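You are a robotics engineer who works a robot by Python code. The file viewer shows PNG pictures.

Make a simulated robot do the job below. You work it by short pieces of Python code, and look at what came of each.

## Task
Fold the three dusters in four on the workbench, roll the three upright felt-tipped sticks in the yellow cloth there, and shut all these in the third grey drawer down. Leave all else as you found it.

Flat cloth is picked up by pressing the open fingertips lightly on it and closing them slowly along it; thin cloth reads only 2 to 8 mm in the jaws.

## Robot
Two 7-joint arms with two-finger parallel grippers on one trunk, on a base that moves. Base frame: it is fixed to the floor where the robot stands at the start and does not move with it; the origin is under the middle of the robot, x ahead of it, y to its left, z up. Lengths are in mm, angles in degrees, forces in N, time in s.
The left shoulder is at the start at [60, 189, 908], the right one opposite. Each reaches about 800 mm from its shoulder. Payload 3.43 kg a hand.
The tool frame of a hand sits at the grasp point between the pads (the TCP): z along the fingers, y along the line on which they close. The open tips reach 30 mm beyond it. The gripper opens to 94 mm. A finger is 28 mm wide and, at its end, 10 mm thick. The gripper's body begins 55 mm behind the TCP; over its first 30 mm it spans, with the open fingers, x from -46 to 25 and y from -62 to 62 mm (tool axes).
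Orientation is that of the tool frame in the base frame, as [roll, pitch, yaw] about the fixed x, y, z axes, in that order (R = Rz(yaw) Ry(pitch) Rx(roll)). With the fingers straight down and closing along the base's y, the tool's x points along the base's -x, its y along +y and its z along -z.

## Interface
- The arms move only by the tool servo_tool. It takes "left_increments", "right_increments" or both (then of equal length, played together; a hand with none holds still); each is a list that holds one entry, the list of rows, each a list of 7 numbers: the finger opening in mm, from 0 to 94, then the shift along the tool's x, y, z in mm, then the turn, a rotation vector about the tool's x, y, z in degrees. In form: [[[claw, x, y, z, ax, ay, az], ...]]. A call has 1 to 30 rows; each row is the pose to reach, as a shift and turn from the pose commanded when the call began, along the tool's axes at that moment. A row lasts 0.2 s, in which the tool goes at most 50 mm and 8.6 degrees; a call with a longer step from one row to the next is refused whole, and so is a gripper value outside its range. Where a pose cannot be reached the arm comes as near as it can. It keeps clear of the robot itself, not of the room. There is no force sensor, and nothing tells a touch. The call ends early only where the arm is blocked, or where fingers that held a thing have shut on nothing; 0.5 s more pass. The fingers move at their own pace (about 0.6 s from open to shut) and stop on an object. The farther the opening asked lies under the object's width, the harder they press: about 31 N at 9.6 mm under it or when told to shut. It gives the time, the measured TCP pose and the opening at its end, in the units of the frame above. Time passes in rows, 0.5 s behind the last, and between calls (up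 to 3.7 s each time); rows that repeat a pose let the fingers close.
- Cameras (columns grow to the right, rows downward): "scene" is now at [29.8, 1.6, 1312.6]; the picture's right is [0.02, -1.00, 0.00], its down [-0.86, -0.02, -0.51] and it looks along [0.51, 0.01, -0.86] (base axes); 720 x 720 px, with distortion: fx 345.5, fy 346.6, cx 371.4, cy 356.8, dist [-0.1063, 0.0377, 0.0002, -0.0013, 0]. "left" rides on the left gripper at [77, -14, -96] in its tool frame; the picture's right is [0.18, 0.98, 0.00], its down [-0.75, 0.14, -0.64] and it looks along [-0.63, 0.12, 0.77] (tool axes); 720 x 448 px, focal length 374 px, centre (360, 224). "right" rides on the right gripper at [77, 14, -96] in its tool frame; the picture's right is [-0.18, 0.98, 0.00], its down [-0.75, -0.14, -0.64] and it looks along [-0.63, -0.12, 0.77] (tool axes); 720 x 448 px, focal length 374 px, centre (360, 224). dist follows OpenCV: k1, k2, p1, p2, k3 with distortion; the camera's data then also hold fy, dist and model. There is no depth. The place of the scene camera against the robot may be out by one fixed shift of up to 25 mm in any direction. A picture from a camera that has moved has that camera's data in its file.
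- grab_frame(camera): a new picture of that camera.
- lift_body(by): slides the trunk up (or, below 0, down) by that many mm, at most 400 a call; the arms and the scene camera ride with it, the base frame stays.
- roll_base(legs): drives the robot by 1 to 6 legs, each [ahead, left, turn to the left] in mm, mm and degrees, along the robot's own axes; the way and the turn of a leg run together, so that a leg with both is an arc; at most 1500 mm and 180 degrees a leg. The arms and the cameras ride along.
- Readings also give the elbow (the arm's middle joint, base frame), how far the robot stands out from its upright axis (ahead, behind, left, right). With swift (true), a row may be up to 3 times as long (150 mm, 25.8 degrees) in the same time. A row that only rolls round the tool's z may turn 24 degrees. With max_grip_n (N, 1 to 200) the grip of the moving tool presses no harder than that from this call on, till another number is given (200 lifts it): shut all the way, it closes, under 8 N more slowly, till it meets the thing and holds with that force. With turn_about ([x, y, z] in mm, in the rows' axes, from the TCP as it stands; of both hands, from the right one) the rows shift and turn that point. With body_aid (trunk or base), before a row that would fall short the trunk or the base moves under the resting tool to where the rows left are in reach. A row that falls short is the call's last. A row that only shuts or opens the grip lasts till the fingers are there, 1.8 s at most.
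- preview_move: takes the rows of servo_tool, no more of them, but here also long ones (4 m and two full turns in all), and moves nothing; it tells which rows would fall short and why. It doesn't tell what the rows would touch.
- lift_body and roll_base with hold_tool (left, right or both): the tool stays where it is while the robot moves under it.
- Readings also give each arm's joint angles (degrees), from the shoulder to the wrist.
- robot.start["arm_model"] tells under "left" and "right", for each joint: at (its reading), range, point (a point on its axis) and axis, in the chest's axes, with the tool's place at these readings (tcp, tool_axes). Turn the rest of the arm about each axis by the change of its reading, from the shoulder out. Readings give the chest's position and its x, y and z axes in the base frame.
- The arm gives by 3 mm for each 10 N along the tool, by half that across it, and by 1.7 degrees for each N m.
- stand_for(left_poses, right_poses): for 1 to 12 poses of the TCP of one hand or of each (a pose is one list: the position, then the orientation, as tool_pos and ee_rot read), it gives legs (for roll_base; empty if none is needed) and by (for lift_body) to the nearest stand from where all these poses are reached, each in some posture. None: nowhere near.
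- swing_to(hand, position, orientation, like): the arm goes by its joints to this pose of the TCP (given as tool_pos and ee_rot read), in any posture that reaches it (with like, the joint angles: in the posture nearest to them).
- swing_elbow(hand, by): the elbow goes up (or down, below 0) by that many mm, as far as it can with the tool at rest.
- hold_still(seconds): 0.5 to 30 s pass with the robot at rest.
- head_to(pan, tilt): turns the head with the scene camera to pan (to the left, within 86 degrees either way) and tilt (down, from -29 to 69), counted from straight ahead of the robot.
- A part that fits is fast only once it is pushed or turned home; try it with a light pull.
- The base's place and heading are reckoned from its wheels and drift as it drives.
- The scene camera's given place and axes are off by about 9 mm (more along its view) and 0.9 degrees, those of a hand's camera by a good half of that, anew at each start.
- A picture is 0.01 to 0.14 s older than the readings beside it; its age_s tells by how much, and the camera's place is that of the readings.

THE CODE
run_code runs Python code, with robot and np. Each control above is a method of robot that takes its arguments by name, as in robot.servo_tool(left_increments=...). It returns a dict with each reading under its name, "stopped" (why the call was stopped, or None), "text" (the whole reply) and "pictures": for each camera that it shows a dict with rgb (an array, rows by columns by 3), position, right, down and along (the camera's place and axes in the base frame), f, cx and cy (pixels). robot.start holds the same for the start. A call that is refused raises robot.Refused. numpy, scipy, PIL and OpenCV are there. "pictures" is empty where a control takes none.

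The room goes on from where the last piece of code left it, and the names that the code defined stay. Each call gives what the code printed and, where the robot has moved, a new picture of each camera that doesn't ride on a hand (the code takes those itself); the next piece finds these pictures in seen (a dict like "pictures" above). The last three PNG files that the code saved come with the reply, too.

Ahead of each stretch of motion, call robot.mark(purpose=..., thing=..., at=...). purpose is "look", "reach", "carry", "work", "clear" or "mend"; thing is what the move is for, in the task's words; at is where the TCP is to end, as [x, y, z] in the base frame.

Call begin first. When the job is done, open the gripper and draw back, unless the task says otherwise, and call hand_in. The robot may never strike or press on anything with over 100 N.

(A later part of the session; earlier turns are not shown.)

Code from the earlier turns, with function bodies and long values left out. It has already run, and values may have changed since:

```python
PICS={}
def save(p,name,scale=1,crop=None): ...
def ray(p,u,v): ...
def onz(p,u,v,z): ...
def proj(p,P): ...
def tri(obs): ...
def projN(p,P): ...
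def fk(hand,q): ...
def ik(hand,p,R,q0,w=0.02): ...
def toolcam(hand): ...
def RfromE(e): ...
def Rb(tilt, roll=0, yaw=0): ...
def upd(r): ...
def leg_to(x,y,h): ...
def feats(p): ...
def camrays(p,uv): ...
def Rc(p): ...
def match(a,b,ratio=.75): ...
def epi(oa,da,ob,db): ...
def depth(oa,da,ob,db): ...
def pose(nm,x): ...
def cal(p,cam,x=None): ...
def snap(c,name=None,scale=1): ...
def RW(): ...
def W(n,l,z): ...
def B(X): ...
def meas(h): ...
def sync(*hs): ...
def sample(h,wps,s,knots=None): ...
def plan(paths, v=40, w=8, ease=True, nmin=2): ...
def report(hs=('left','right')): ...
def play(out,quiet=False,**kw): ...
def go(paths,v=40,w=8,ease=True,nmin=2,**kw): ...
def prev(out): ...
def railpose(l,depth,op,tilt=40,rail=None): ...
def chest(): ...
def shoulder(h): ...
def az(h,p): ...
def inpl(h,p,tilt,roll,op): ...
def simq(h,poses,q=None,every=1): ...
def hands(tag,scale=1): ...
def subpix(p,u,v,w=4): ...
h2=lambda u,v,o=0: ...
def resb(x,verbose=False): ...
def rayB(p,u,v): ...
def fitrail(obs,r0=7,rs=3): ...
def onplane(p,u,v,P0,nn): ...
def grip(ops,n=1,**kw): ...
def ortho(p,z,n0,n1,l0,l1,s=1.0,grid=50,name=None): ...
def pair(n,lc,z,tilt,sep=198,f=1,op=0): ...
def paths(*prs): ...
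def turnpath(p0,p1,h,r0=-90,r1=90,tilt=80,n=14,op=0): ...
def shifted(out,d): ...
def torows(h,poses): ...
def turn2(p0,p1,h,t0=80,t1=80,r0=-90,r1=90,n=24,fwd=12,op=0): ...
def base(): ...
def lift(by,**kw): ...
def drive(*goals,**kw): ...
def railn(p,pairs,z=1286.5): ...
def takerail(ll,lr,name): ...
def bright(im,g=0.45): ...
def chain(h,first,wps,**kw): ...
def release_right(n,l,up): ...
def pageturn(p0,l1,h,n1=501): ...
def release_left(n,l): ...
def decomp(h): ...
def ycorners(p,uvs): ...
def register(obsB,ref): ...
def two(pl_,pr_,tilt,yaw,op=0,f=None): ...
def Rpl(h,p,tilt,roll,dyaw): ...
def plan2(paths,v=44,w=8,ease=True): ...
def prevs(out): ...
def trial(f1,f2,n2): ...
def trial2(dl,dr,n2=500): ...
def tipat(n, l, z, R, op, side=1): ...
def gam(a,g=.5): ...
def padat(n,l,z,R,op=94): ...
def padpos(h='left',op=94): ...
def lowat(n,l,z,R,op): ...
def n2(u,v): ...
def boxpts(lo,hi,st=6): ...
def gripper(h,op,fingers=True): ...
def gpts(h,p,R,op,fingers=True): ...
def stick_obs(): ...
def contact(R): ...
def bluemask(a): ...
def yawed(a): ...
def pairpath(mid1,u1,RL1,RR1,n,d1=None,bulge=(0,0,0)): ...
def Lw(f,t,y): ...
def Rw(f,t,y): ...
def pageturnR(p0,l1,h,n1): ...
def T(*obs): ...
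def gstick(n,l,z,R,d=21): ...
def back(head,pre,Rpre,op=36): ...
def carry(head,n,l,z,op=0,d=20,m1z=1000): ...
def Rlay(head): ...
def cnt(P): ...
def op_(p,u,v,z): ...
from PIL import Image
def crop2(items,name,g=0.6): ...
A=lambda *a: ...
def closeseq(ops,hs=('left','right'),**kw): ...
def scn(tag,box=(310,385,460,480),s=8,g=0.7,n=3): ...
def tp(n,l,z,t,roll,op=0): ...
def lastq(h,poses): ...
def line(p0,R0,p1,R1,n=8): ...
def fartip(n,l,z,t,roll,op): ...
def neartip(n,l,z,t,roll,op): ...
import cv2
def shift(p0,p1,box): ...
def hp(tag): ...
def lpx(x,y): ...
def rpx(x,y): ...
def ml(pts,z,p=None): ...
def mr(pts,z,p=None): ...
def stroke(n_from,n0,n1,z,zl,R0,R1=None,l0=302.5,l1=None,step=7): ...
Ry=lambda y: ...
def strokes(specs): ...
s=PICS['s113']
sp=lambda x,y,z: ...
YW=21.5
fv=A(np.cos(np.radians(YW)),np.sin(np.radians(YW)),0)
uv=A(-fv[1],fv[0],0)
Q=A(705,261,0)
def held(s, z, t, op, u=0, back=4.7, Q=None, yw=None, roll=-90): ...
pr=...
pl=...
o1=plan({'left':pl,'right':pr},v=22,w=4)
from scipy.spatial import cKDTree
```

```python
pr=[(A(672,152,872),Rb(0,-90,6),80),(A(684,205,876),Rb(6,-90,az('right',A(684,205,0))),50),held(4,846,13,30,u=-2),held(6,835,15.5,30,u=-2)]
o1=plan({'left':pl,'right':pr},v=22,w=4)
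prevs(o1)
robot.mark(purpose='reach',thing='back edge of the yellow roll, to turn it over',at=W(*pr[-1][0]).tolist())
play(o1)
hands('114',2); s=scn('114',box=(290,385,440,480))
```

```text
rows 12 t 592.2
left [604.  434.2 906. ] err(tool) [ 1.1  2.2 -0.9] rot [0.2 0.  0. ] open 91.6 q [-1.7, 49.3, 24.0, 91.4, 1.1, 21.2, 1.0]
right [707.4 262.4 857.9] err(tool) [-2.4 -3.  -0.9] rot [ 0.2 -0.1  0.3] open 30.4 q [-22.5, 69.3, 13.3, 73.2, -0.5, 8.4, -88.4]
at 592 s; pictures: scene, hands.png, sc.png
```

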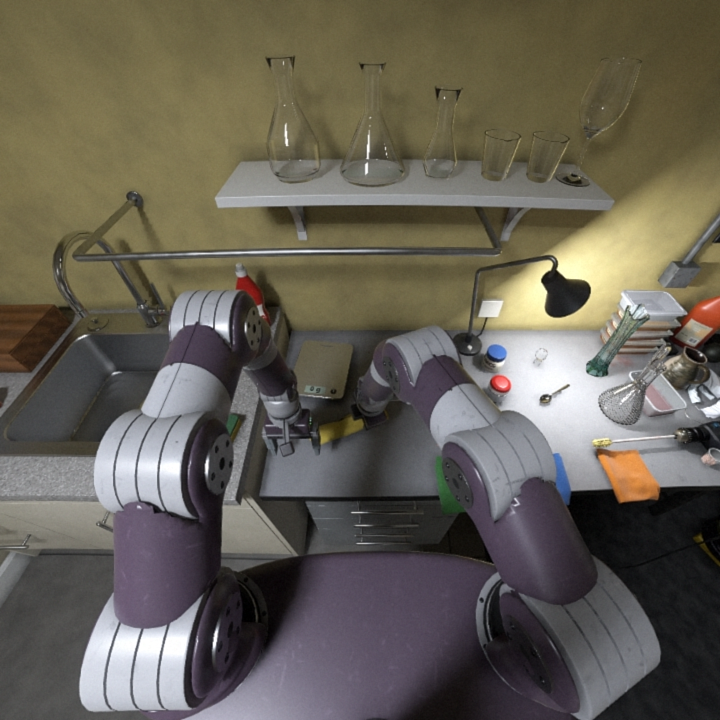

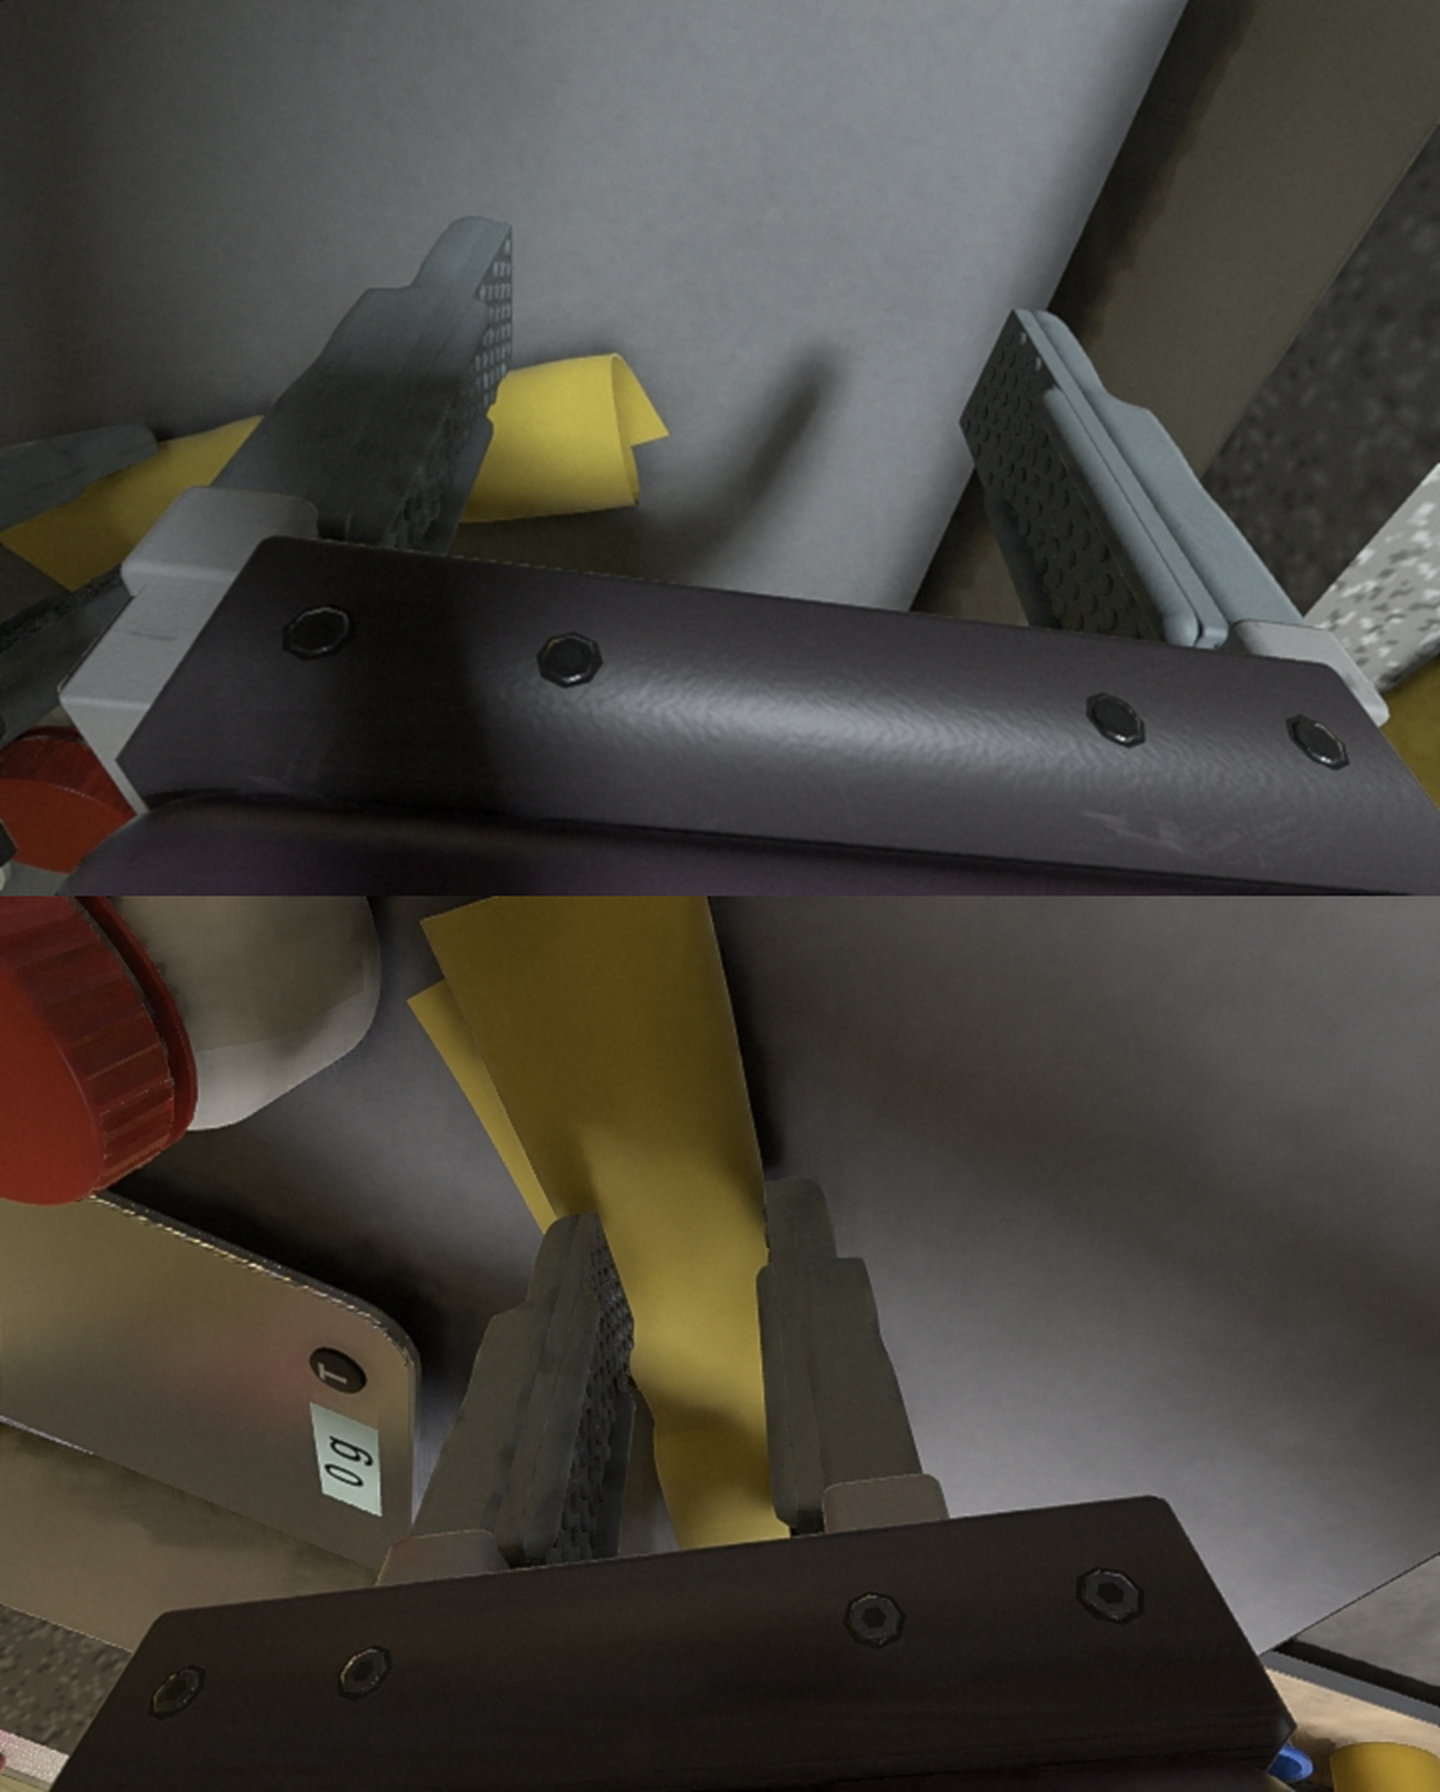

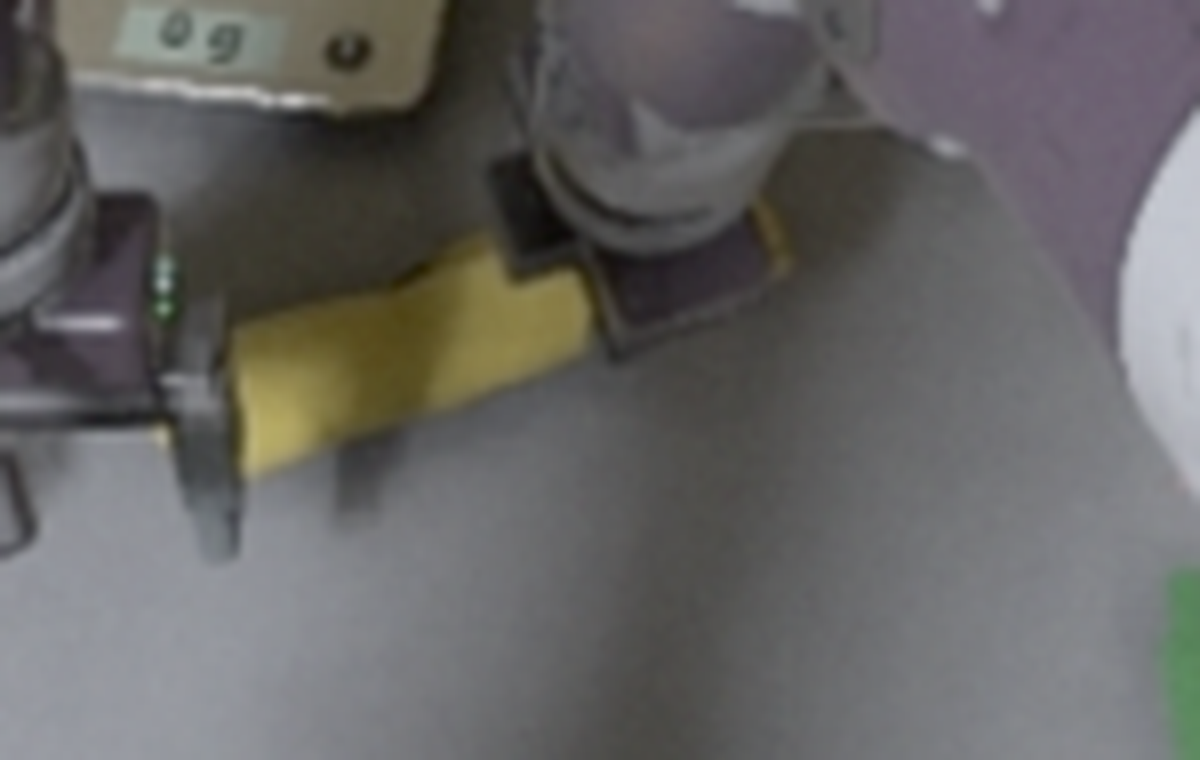

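```python
def avg(c,n=6):
    ps=[snap(c) for _ in range(n)]; p=dict(ps[0]); p['rgb']=np.mean([q['rgb'].astype(float) for q in ps],0); return p
Rr=avg('right')
def ortho_su(p,z,s0,s1,u0,u1,sc=6,Q=Q,fv=fv,uv=uv):
    ss=np.arange(s1,s0,-1/sc); us=np.arange(u1,u0,-1/sc)
    SS,UU=np.meshgrid(ss,us,indexing='ij')
    P=Q[None,None]+SS[...,None]*fv+UU[...,None]*uv; P[...,2]=z
    o=W(0,0,0); M=np.stack([W(1,0,0)-o,W(0,1,0)-o,W(0,0,1)-o])
    Pw=P.reshape(-1,3)@M+o
    d=Pw-np.array(p['position']); x=d@np.array(p['right']); y=d@np.array(p['down']); zz=d@np.array(p['along'])
    mu=(p['cx']+p['f']*x/zz).reshape(SS.shape).astype(np.float32); mv=(p['cy']+p['f']*y/zz).reshape(SS.shape).astype(np.float32)
    im=cv2.remap(p['rgb'].astype(np.float32),mu,mv,cv2.INTER_CUBIC)
    g=im[...,0]+im[...,1]
    yel=(im[...,0]-im[...,2])/(im[...,0]+im[...,2]+1)>0.3
    lo,hi=np.percentile(g[yel],[2,99])
    out=np.clip((g-lo)/(hi-lo),0,1)[...,None]*np.array([255,255,200.])
    out[~yel]=np.clip(im[~yel]*np.array([0.8,0.8,1.6]),0,255)
    out=out.astype(np.uint8).copy()
    for s_ in range(int(np.ceil(s0/10))*10,int(s1),10):
        yy=int((s1-s_)*sc); out[yy,::6]=(255,0,0); cv2.putText(out,str(s_),(2,yy),0,0.5,(255,80,80),1)
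    for u_ in range(int(np.ceil(u0/20))*20,int(u1),20):
        xx=int((u1-u_)*sc); out[::6,xx]=(255,0,0); cv2.putText(out,str(u_),(xx,14),0,0.5,(255,80,80),1)
    return out
a=ortho_su(Rr,820,-15,65,-75,150); b=ortho_su(PICS['l113'],820,-15,65,-75,150)
Image.fromarray(np.vstack([a,b])).save('c.png')
```

```text
at 592 s; pictures: c.png
```

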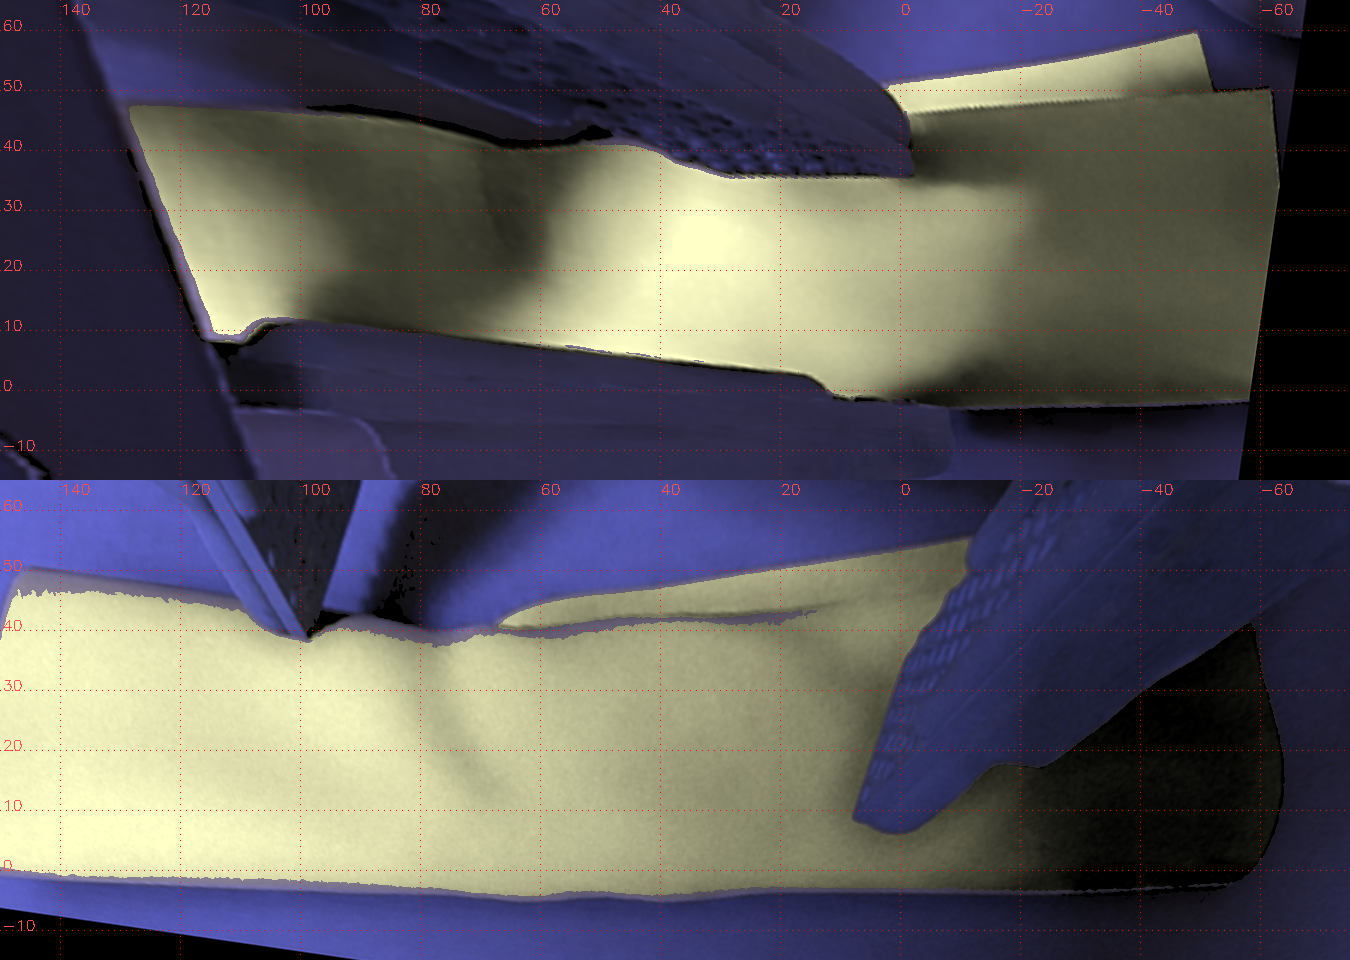

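```python
pr=[held(7.5,826,15,33,u=-12),held(9,810.8,15,33,u=-12)]
o1=plan({'right':pr},v=9,w=4)
prevs(o1)
play(o1)
hands('115',2)
```

```text
rows 6 t 593.7
right [713.9 253.7 835.5] err(tool) [-2.  -3.1 -2.7] rot [ 0.4 -0.1  0.3] open 33.2 q [-21.2, 73.9, 12.6, 68.9, 1.5, 9.0, -91.8]
at 594 s; pictures: scene, hands.png
```

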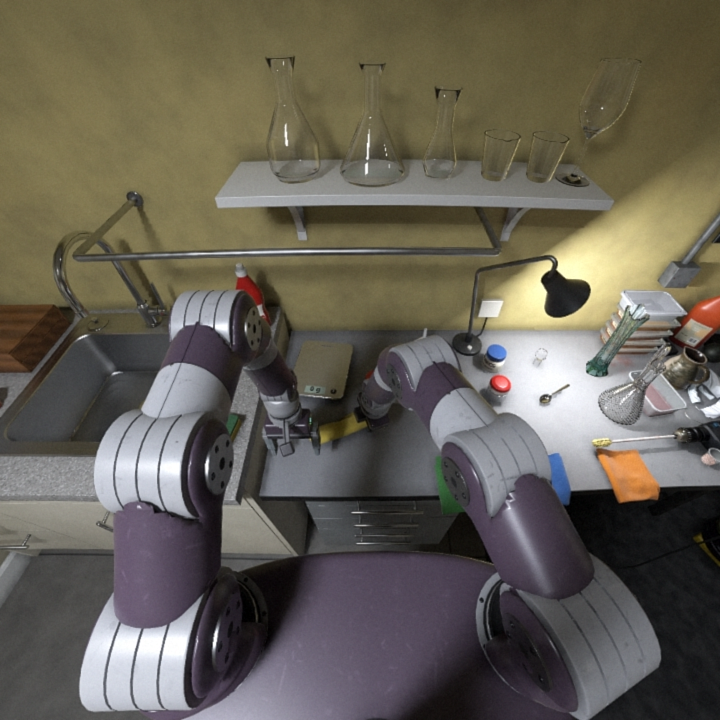

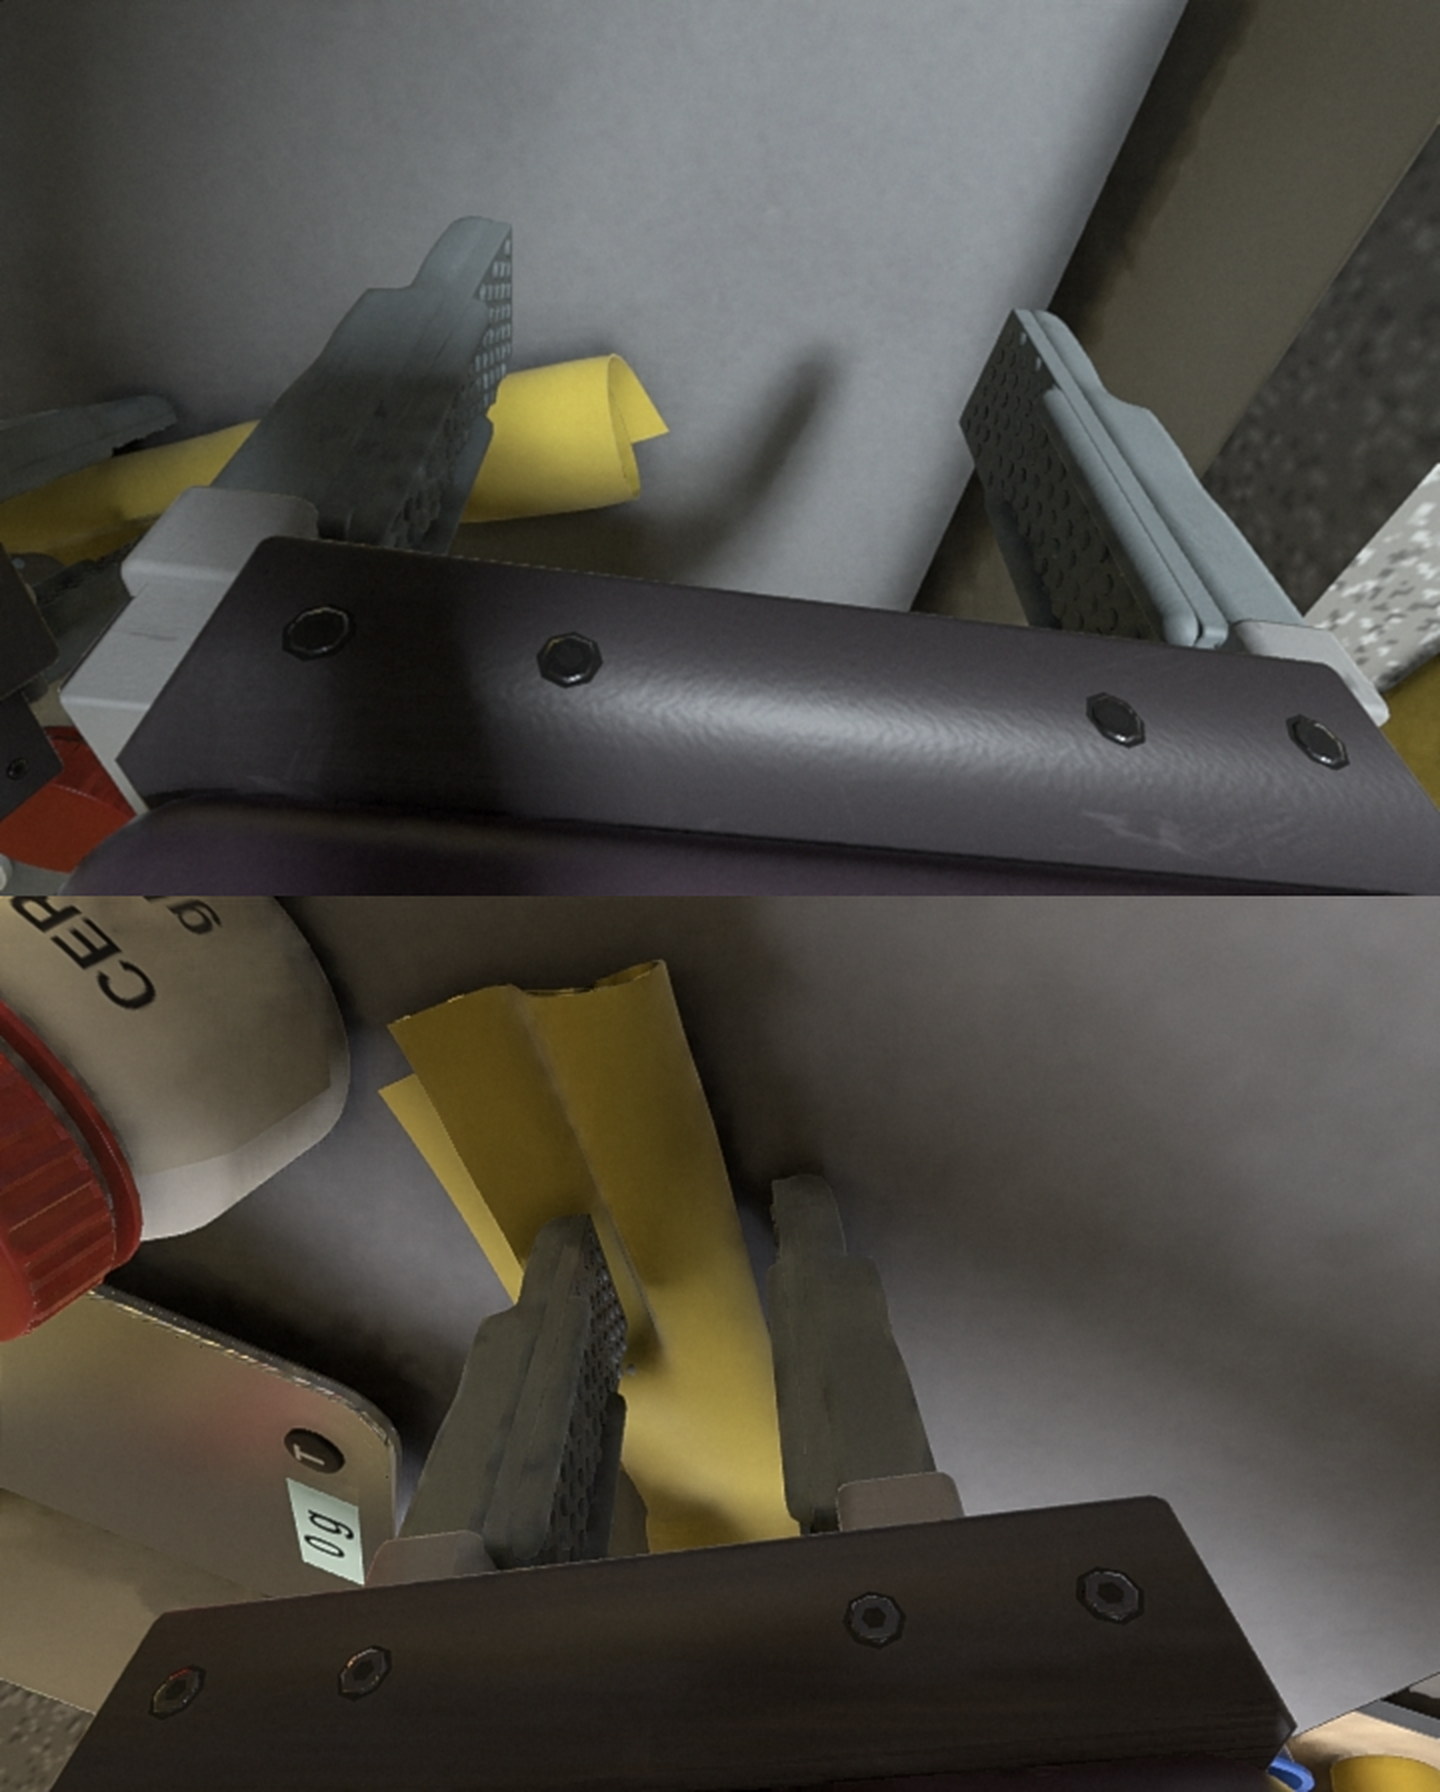

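```python
closeseq([0],hs=('right',),max_grip_n=10)
hands('116',2)
```

```text
rows 1 t 595.1
right [714.5 254.3 834.7] err(tool) [-2.3 -3.6 -1.8] rot [0.4 0.  0. ] open 21.2 q [-21.2, 74.1, 12.5, 68.6, 1.2, 9.2, -91.8]
at 595 s; pictures: scene, hands.png
```

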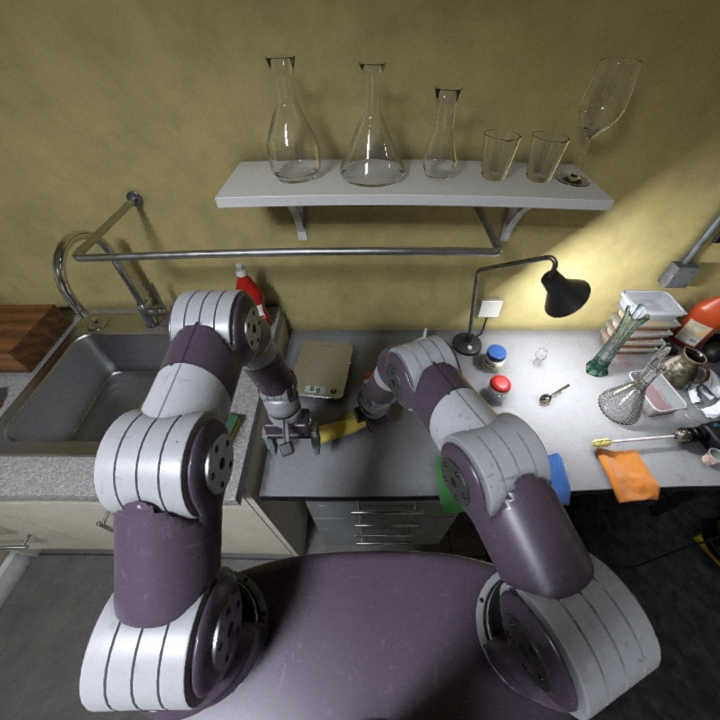

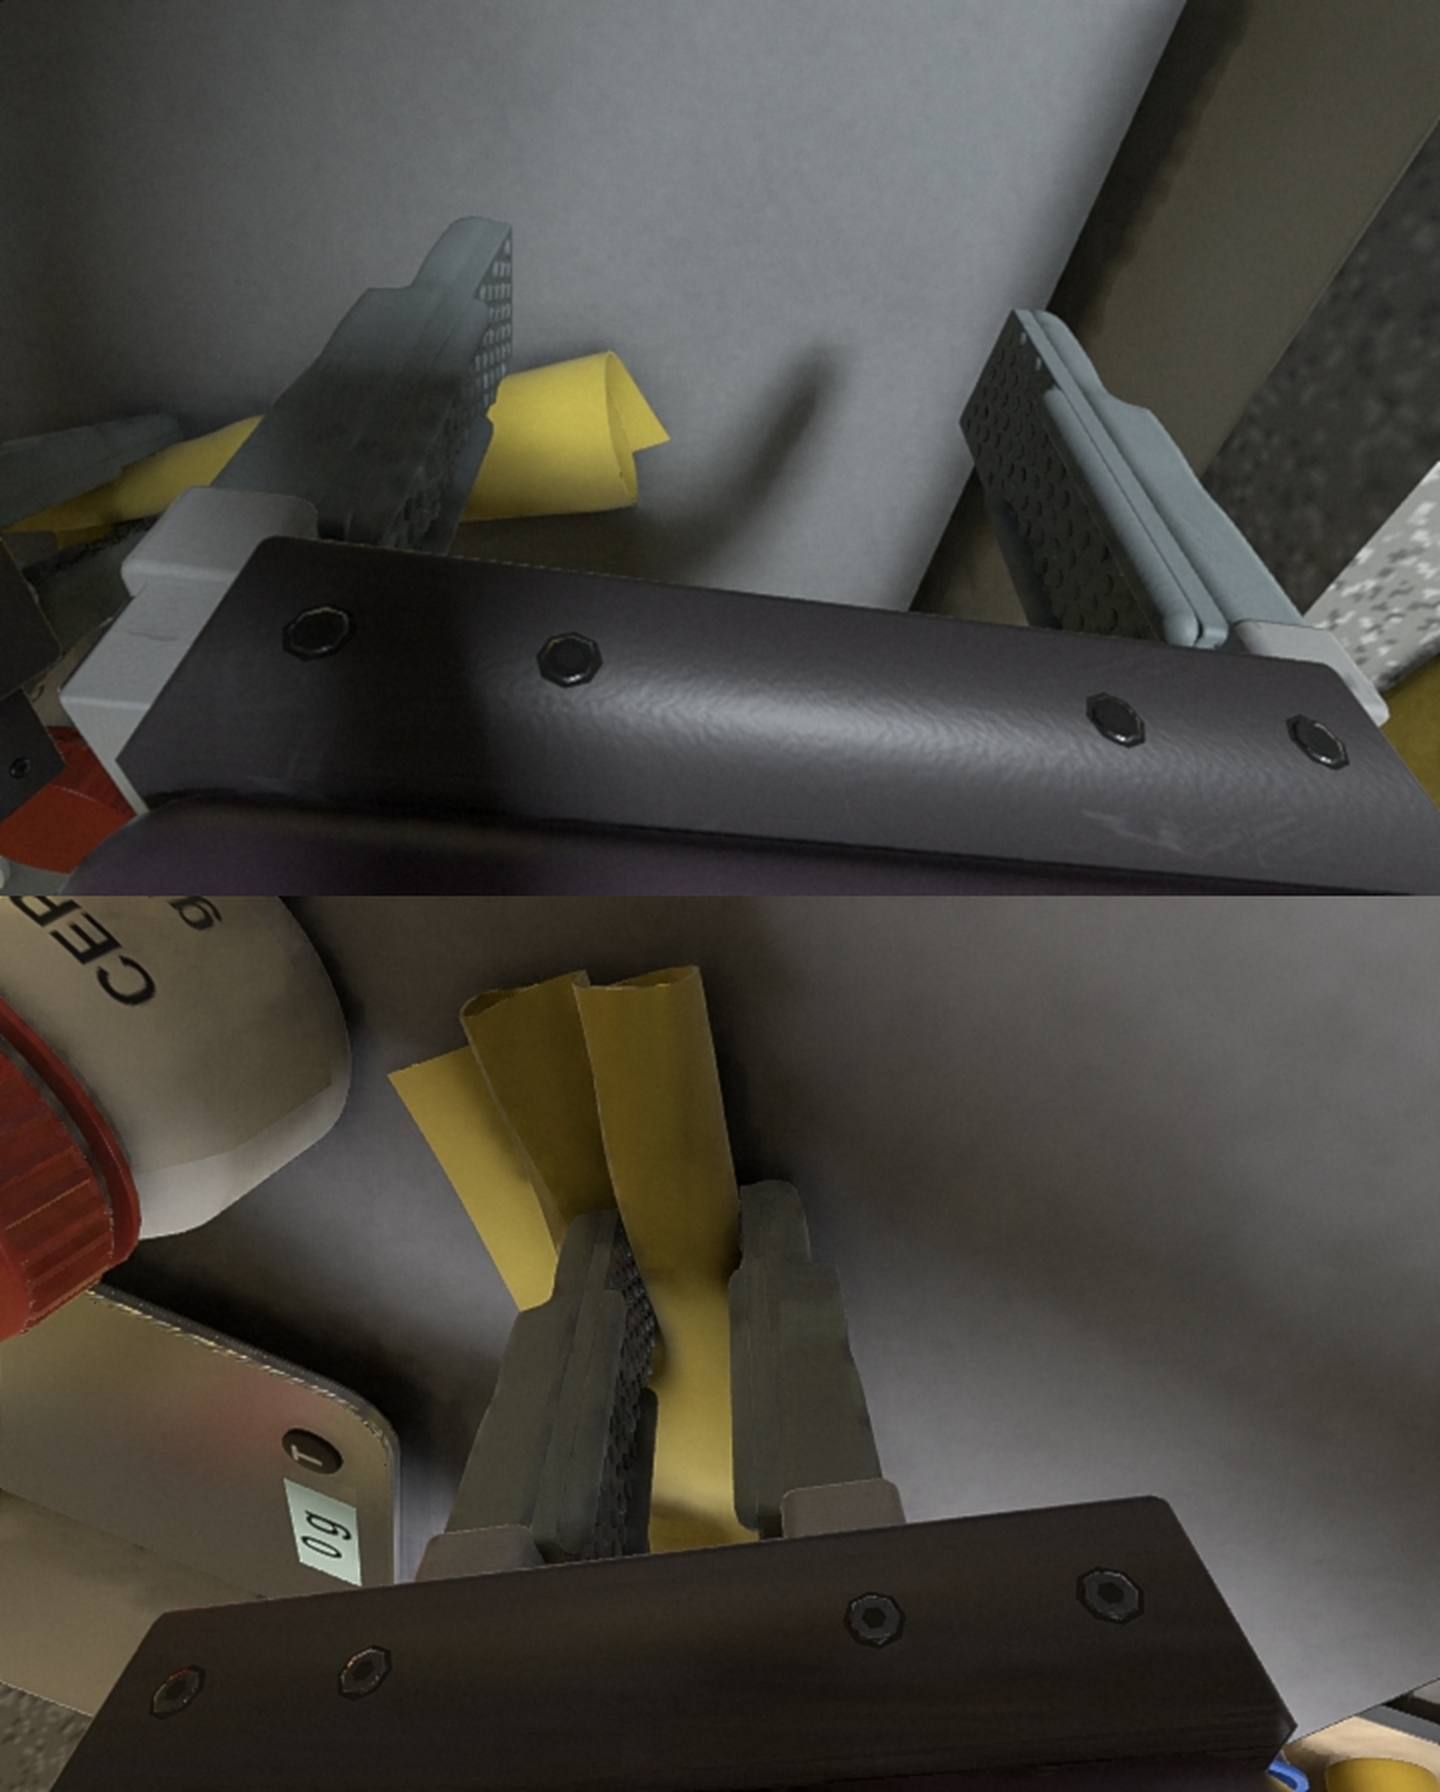

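```python
H=lambda s,z,t: held(s,z,t,0,u=-12)
pr=[H(6,817,14),H(-50,819,6),H(-105,819,-1),H(-106,830,-3),H(-98,841,-7),H(-86,846,-11)]
o1=plan({'right':pr},v=12,w=3)
prevs(o1); simq('right',o1['right'],every=3)
robot.mark(purpose='work',thing='turn the yellow roll over to wind in its loose end',at=W(*pr[-1][0]).tolist())
play(o1)
hands('117',2); s=scn('117',box=(290,395,440,490))
```

```text
right 0 [711. 250. 837.] [-21  74  12  69   1  11 -92] 0.0
right 3 [685. 240. 841.] [-21  71  14  73   1  13 -92] 0.0
right 6 [648. 226. 841.] [-21  68  16  79   0  14 -91] 0.0
right 9 [613. 212. 841.] [-21  65  18  83   0  14 -91] 0.0
right 12 [622. 215. 864.] [-21  67  13  79   0  29 -91] 0.0
right 14 [633. 220. 868.] [-21  70  10  73   0  38 -91] 0.0
rows 15 t 599.3
right [635.2 221.  868.7] err(tool) [-0.3 -2.  -1.5] rot [ 0.2 -0.3 -0.1] open 20.0 q [-20.9, 69.3, 10.7, 73.0, 0.2, 37.7, -91.0]
at 600 s; pictures: scene, hands.png, sc.png
```

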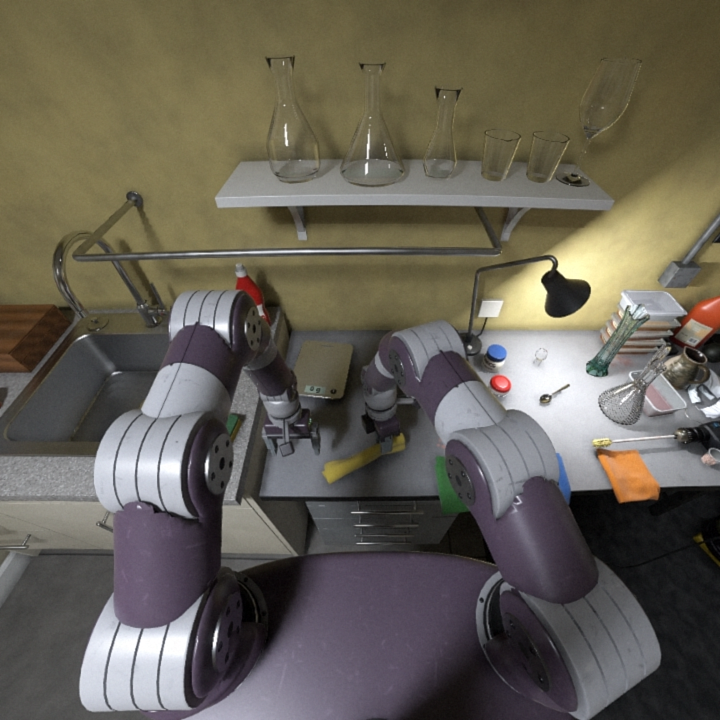

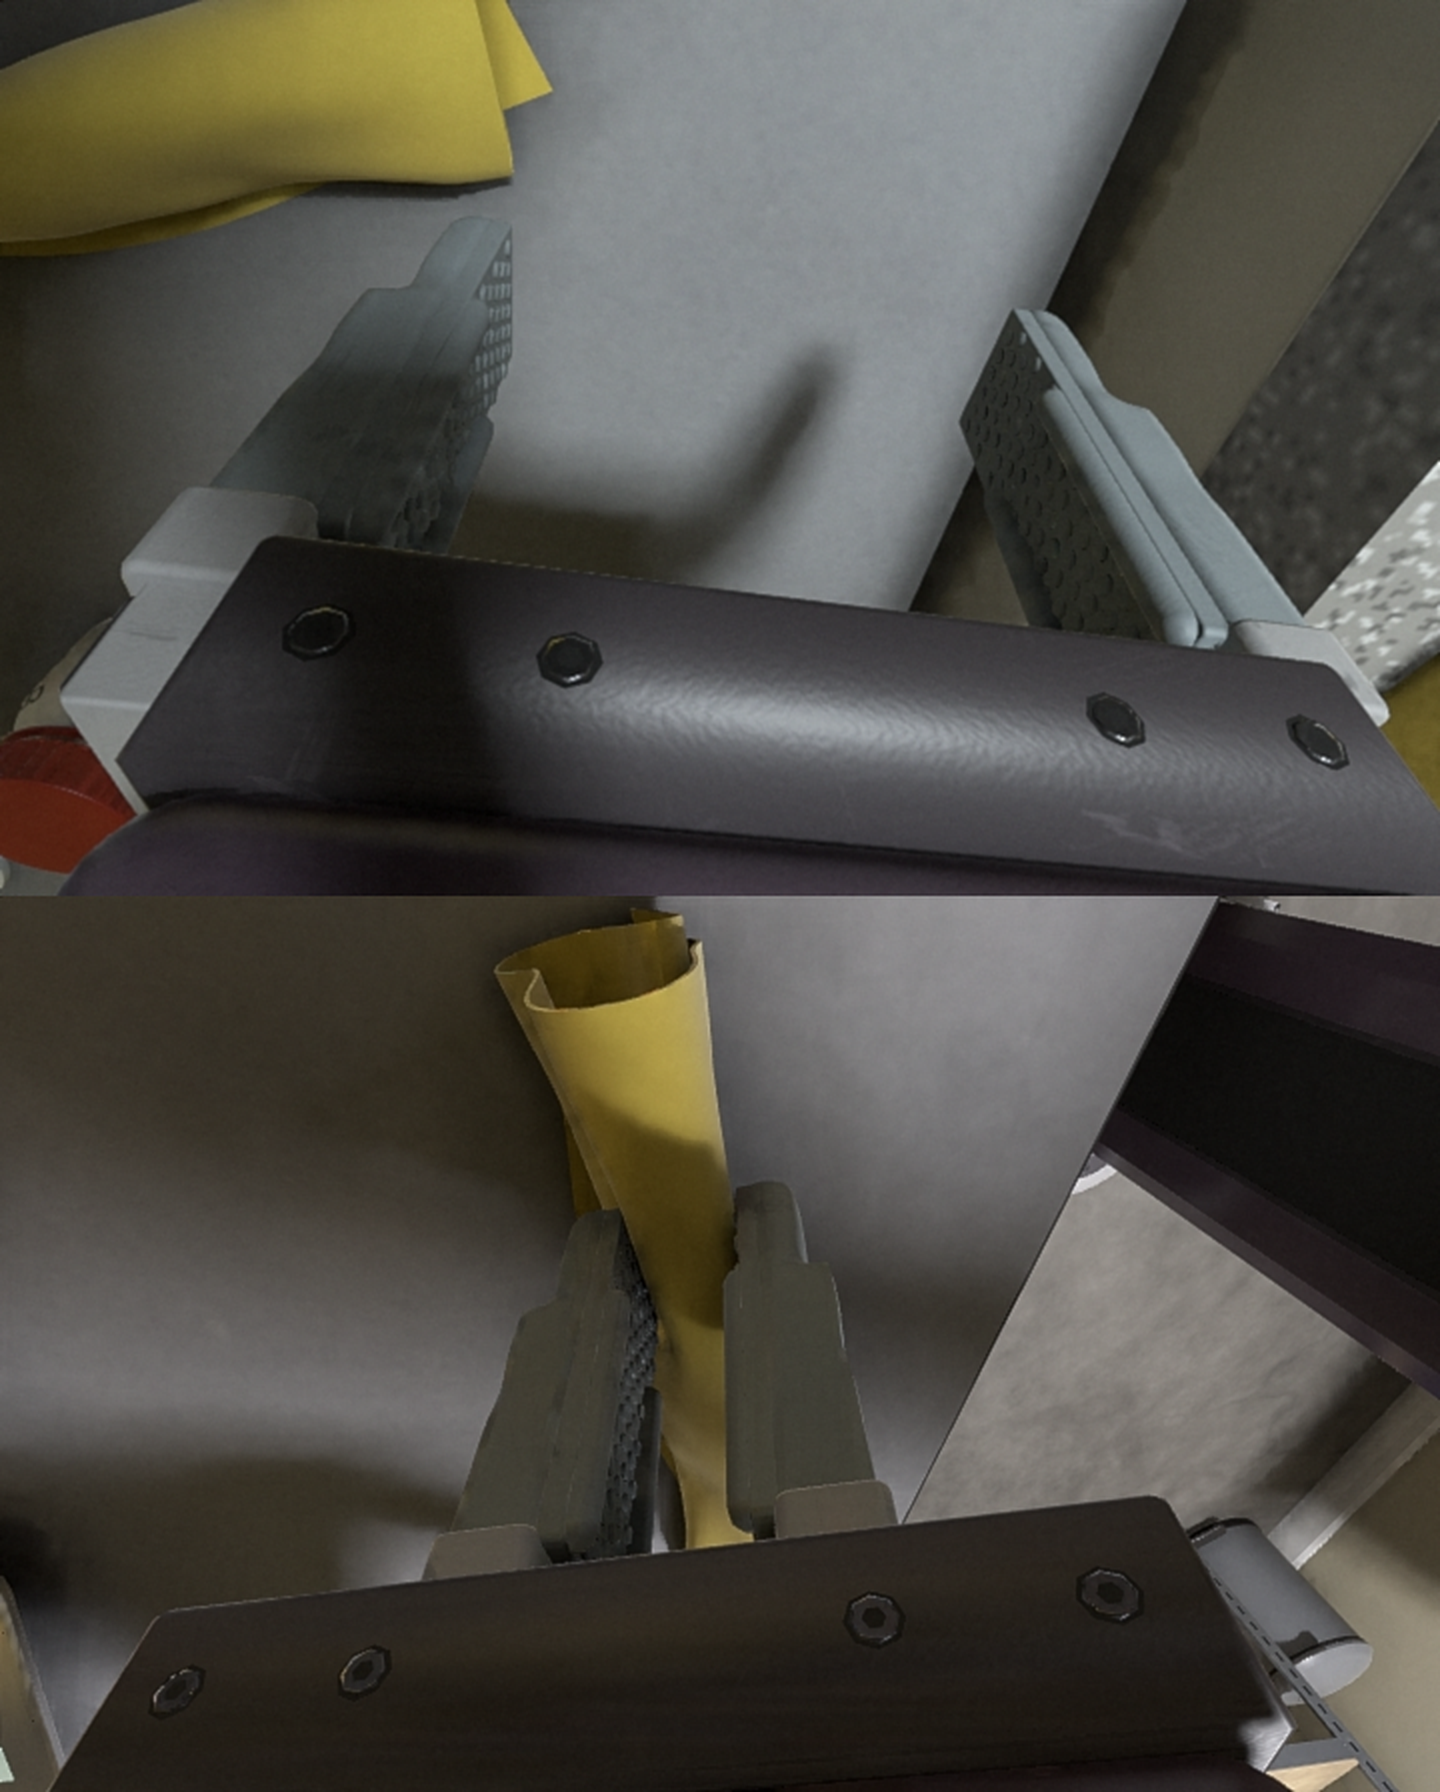

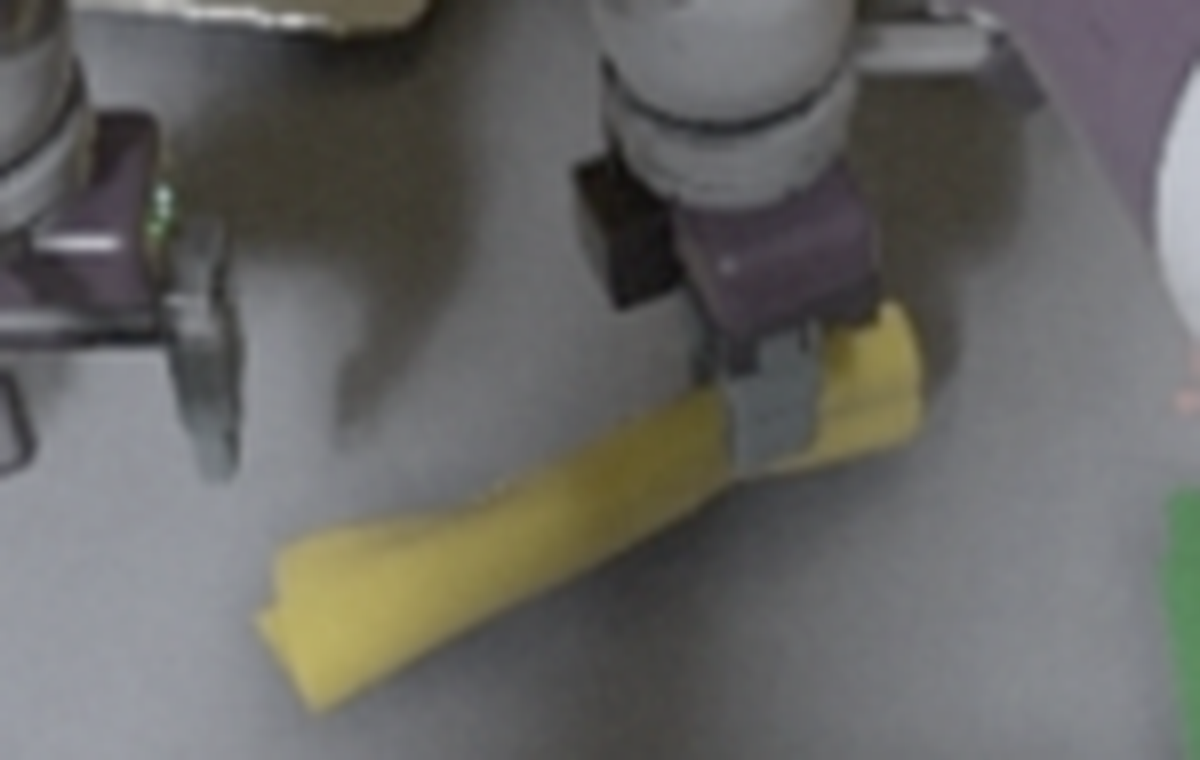

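```python
Rr=avg('right'); L=avg('left')
Rr['rgb']=Rr['rgb'].astype(np.uint8); L['rgb']=L['rgb'].astype(np.uint8); PICS['r117']=Rr; PICS['l117']=L
crop2([(Rr,(220,0,460,340),3),(L,(0,0,300,160),3)],'c.png',0.6)
s=PICS['s117']
sp=lambda x,y: (290+x/8,395+y/8)
print('tail corner',T(('s117',*sp(256,618)),('l117',276,45)))
print('front corner',T(('s117',*sp(277,550)),('l117',256,88)))
print('rear corner',[np.round(op_(s,*sp(318,712),z),1) for z in (805,815,825)])
print('ridge',[[np.round(op_(s,*sp(x,y),z),1).tolist() for z in (810,825,840)] for x,y in [(450,640),(600,560)]])
```

```text
tail corner (array([579.7, 380.6, 798.1]), np.float64(0.6))
front corner (array([599.2, 373.7, 809.1]), np.float64(1.7))
rear corner [array([545.5, 358.5, 805. ]), array([541.7, 357.3, 815. ]), array([537.9, 356.2, 825. ])]
ridge [[[566.4, 317.7, 810.0], [560.3, 316.7, 825.0], [554.2, 315.6, 840.0]], [[592.4, 270.4, 810.0], [585.8, 270.2, 825.0], [579.2, 270.1, 840.0]]]
at 600 s; pictures: c.png
```

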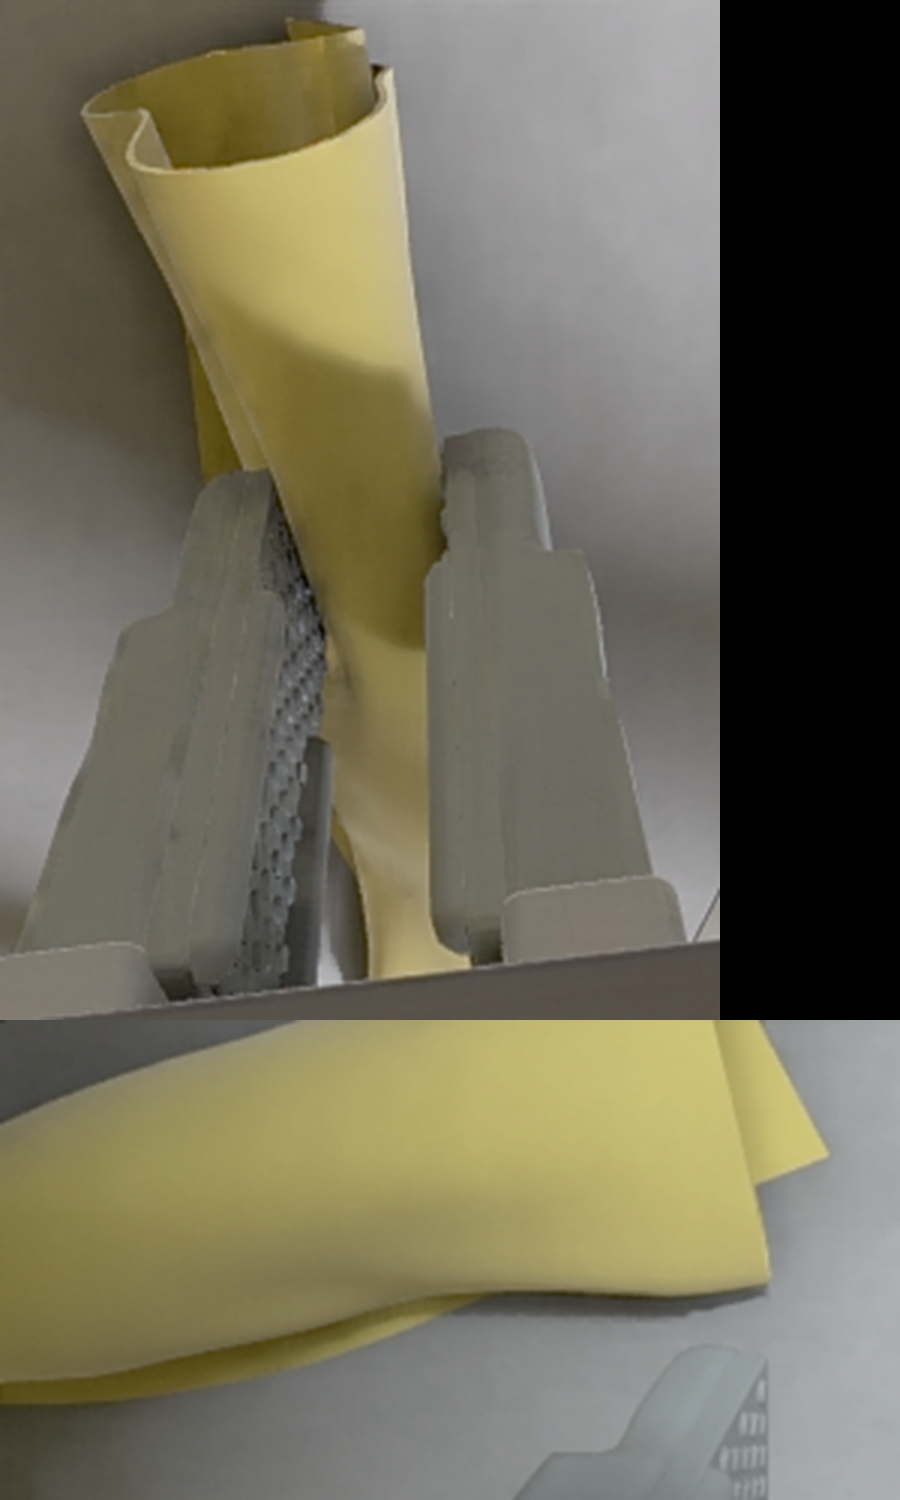

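```python
s=avg('scene',10)
x0,y0,x1,y1=310,420,420,495
c=s['rgb'][y0:y1,x0:x1]
c2=np.clip((c/255)**0.9*1.9,0,1)*255
Image.fromarray(c2.astype(np.uint8)).resize(((x1-x0)*12,(y1-y0)*12),Image.BICUBIC).save('c.png')
im=np.array(Image.open('c.png')).copy()
hp0=Q-84*fv-10*uv
for zend,col in [(846,(255,0,0)),(812,(0,0,255))]:
    for u in np.linspace(-25,125,16):
        P=hp0+u*uv; P[2]=847+(zend-847)*u/125
        q=proj(s,W(*P)); cv2.circle(im,(int((q[0]-x0+0.5)*12),int((q[1]-y0+0.5)*12)),3,col,-1)
Image.fromarray(im).save('c.png')
im=gam(PICS['l117']['rgb'],0.7).copy()
for zend,col in [(846,(255,0,0)),(812,(0,0,255))]:
    for u in np.linspace(-25,125,16):
        P=hp0+u*uv; P[2]=847+(zend-847)*u/125
        q=proj(PICS['l117'],W(*P)); cv2.circle(im,(int(q[0]),int(q[1])),2,col,-1)
Image.fromarray(im[:250,:400]).resize((1200,750)).save('d.png')
```

```text
at 600 s; pictures: c.png, d.png
```

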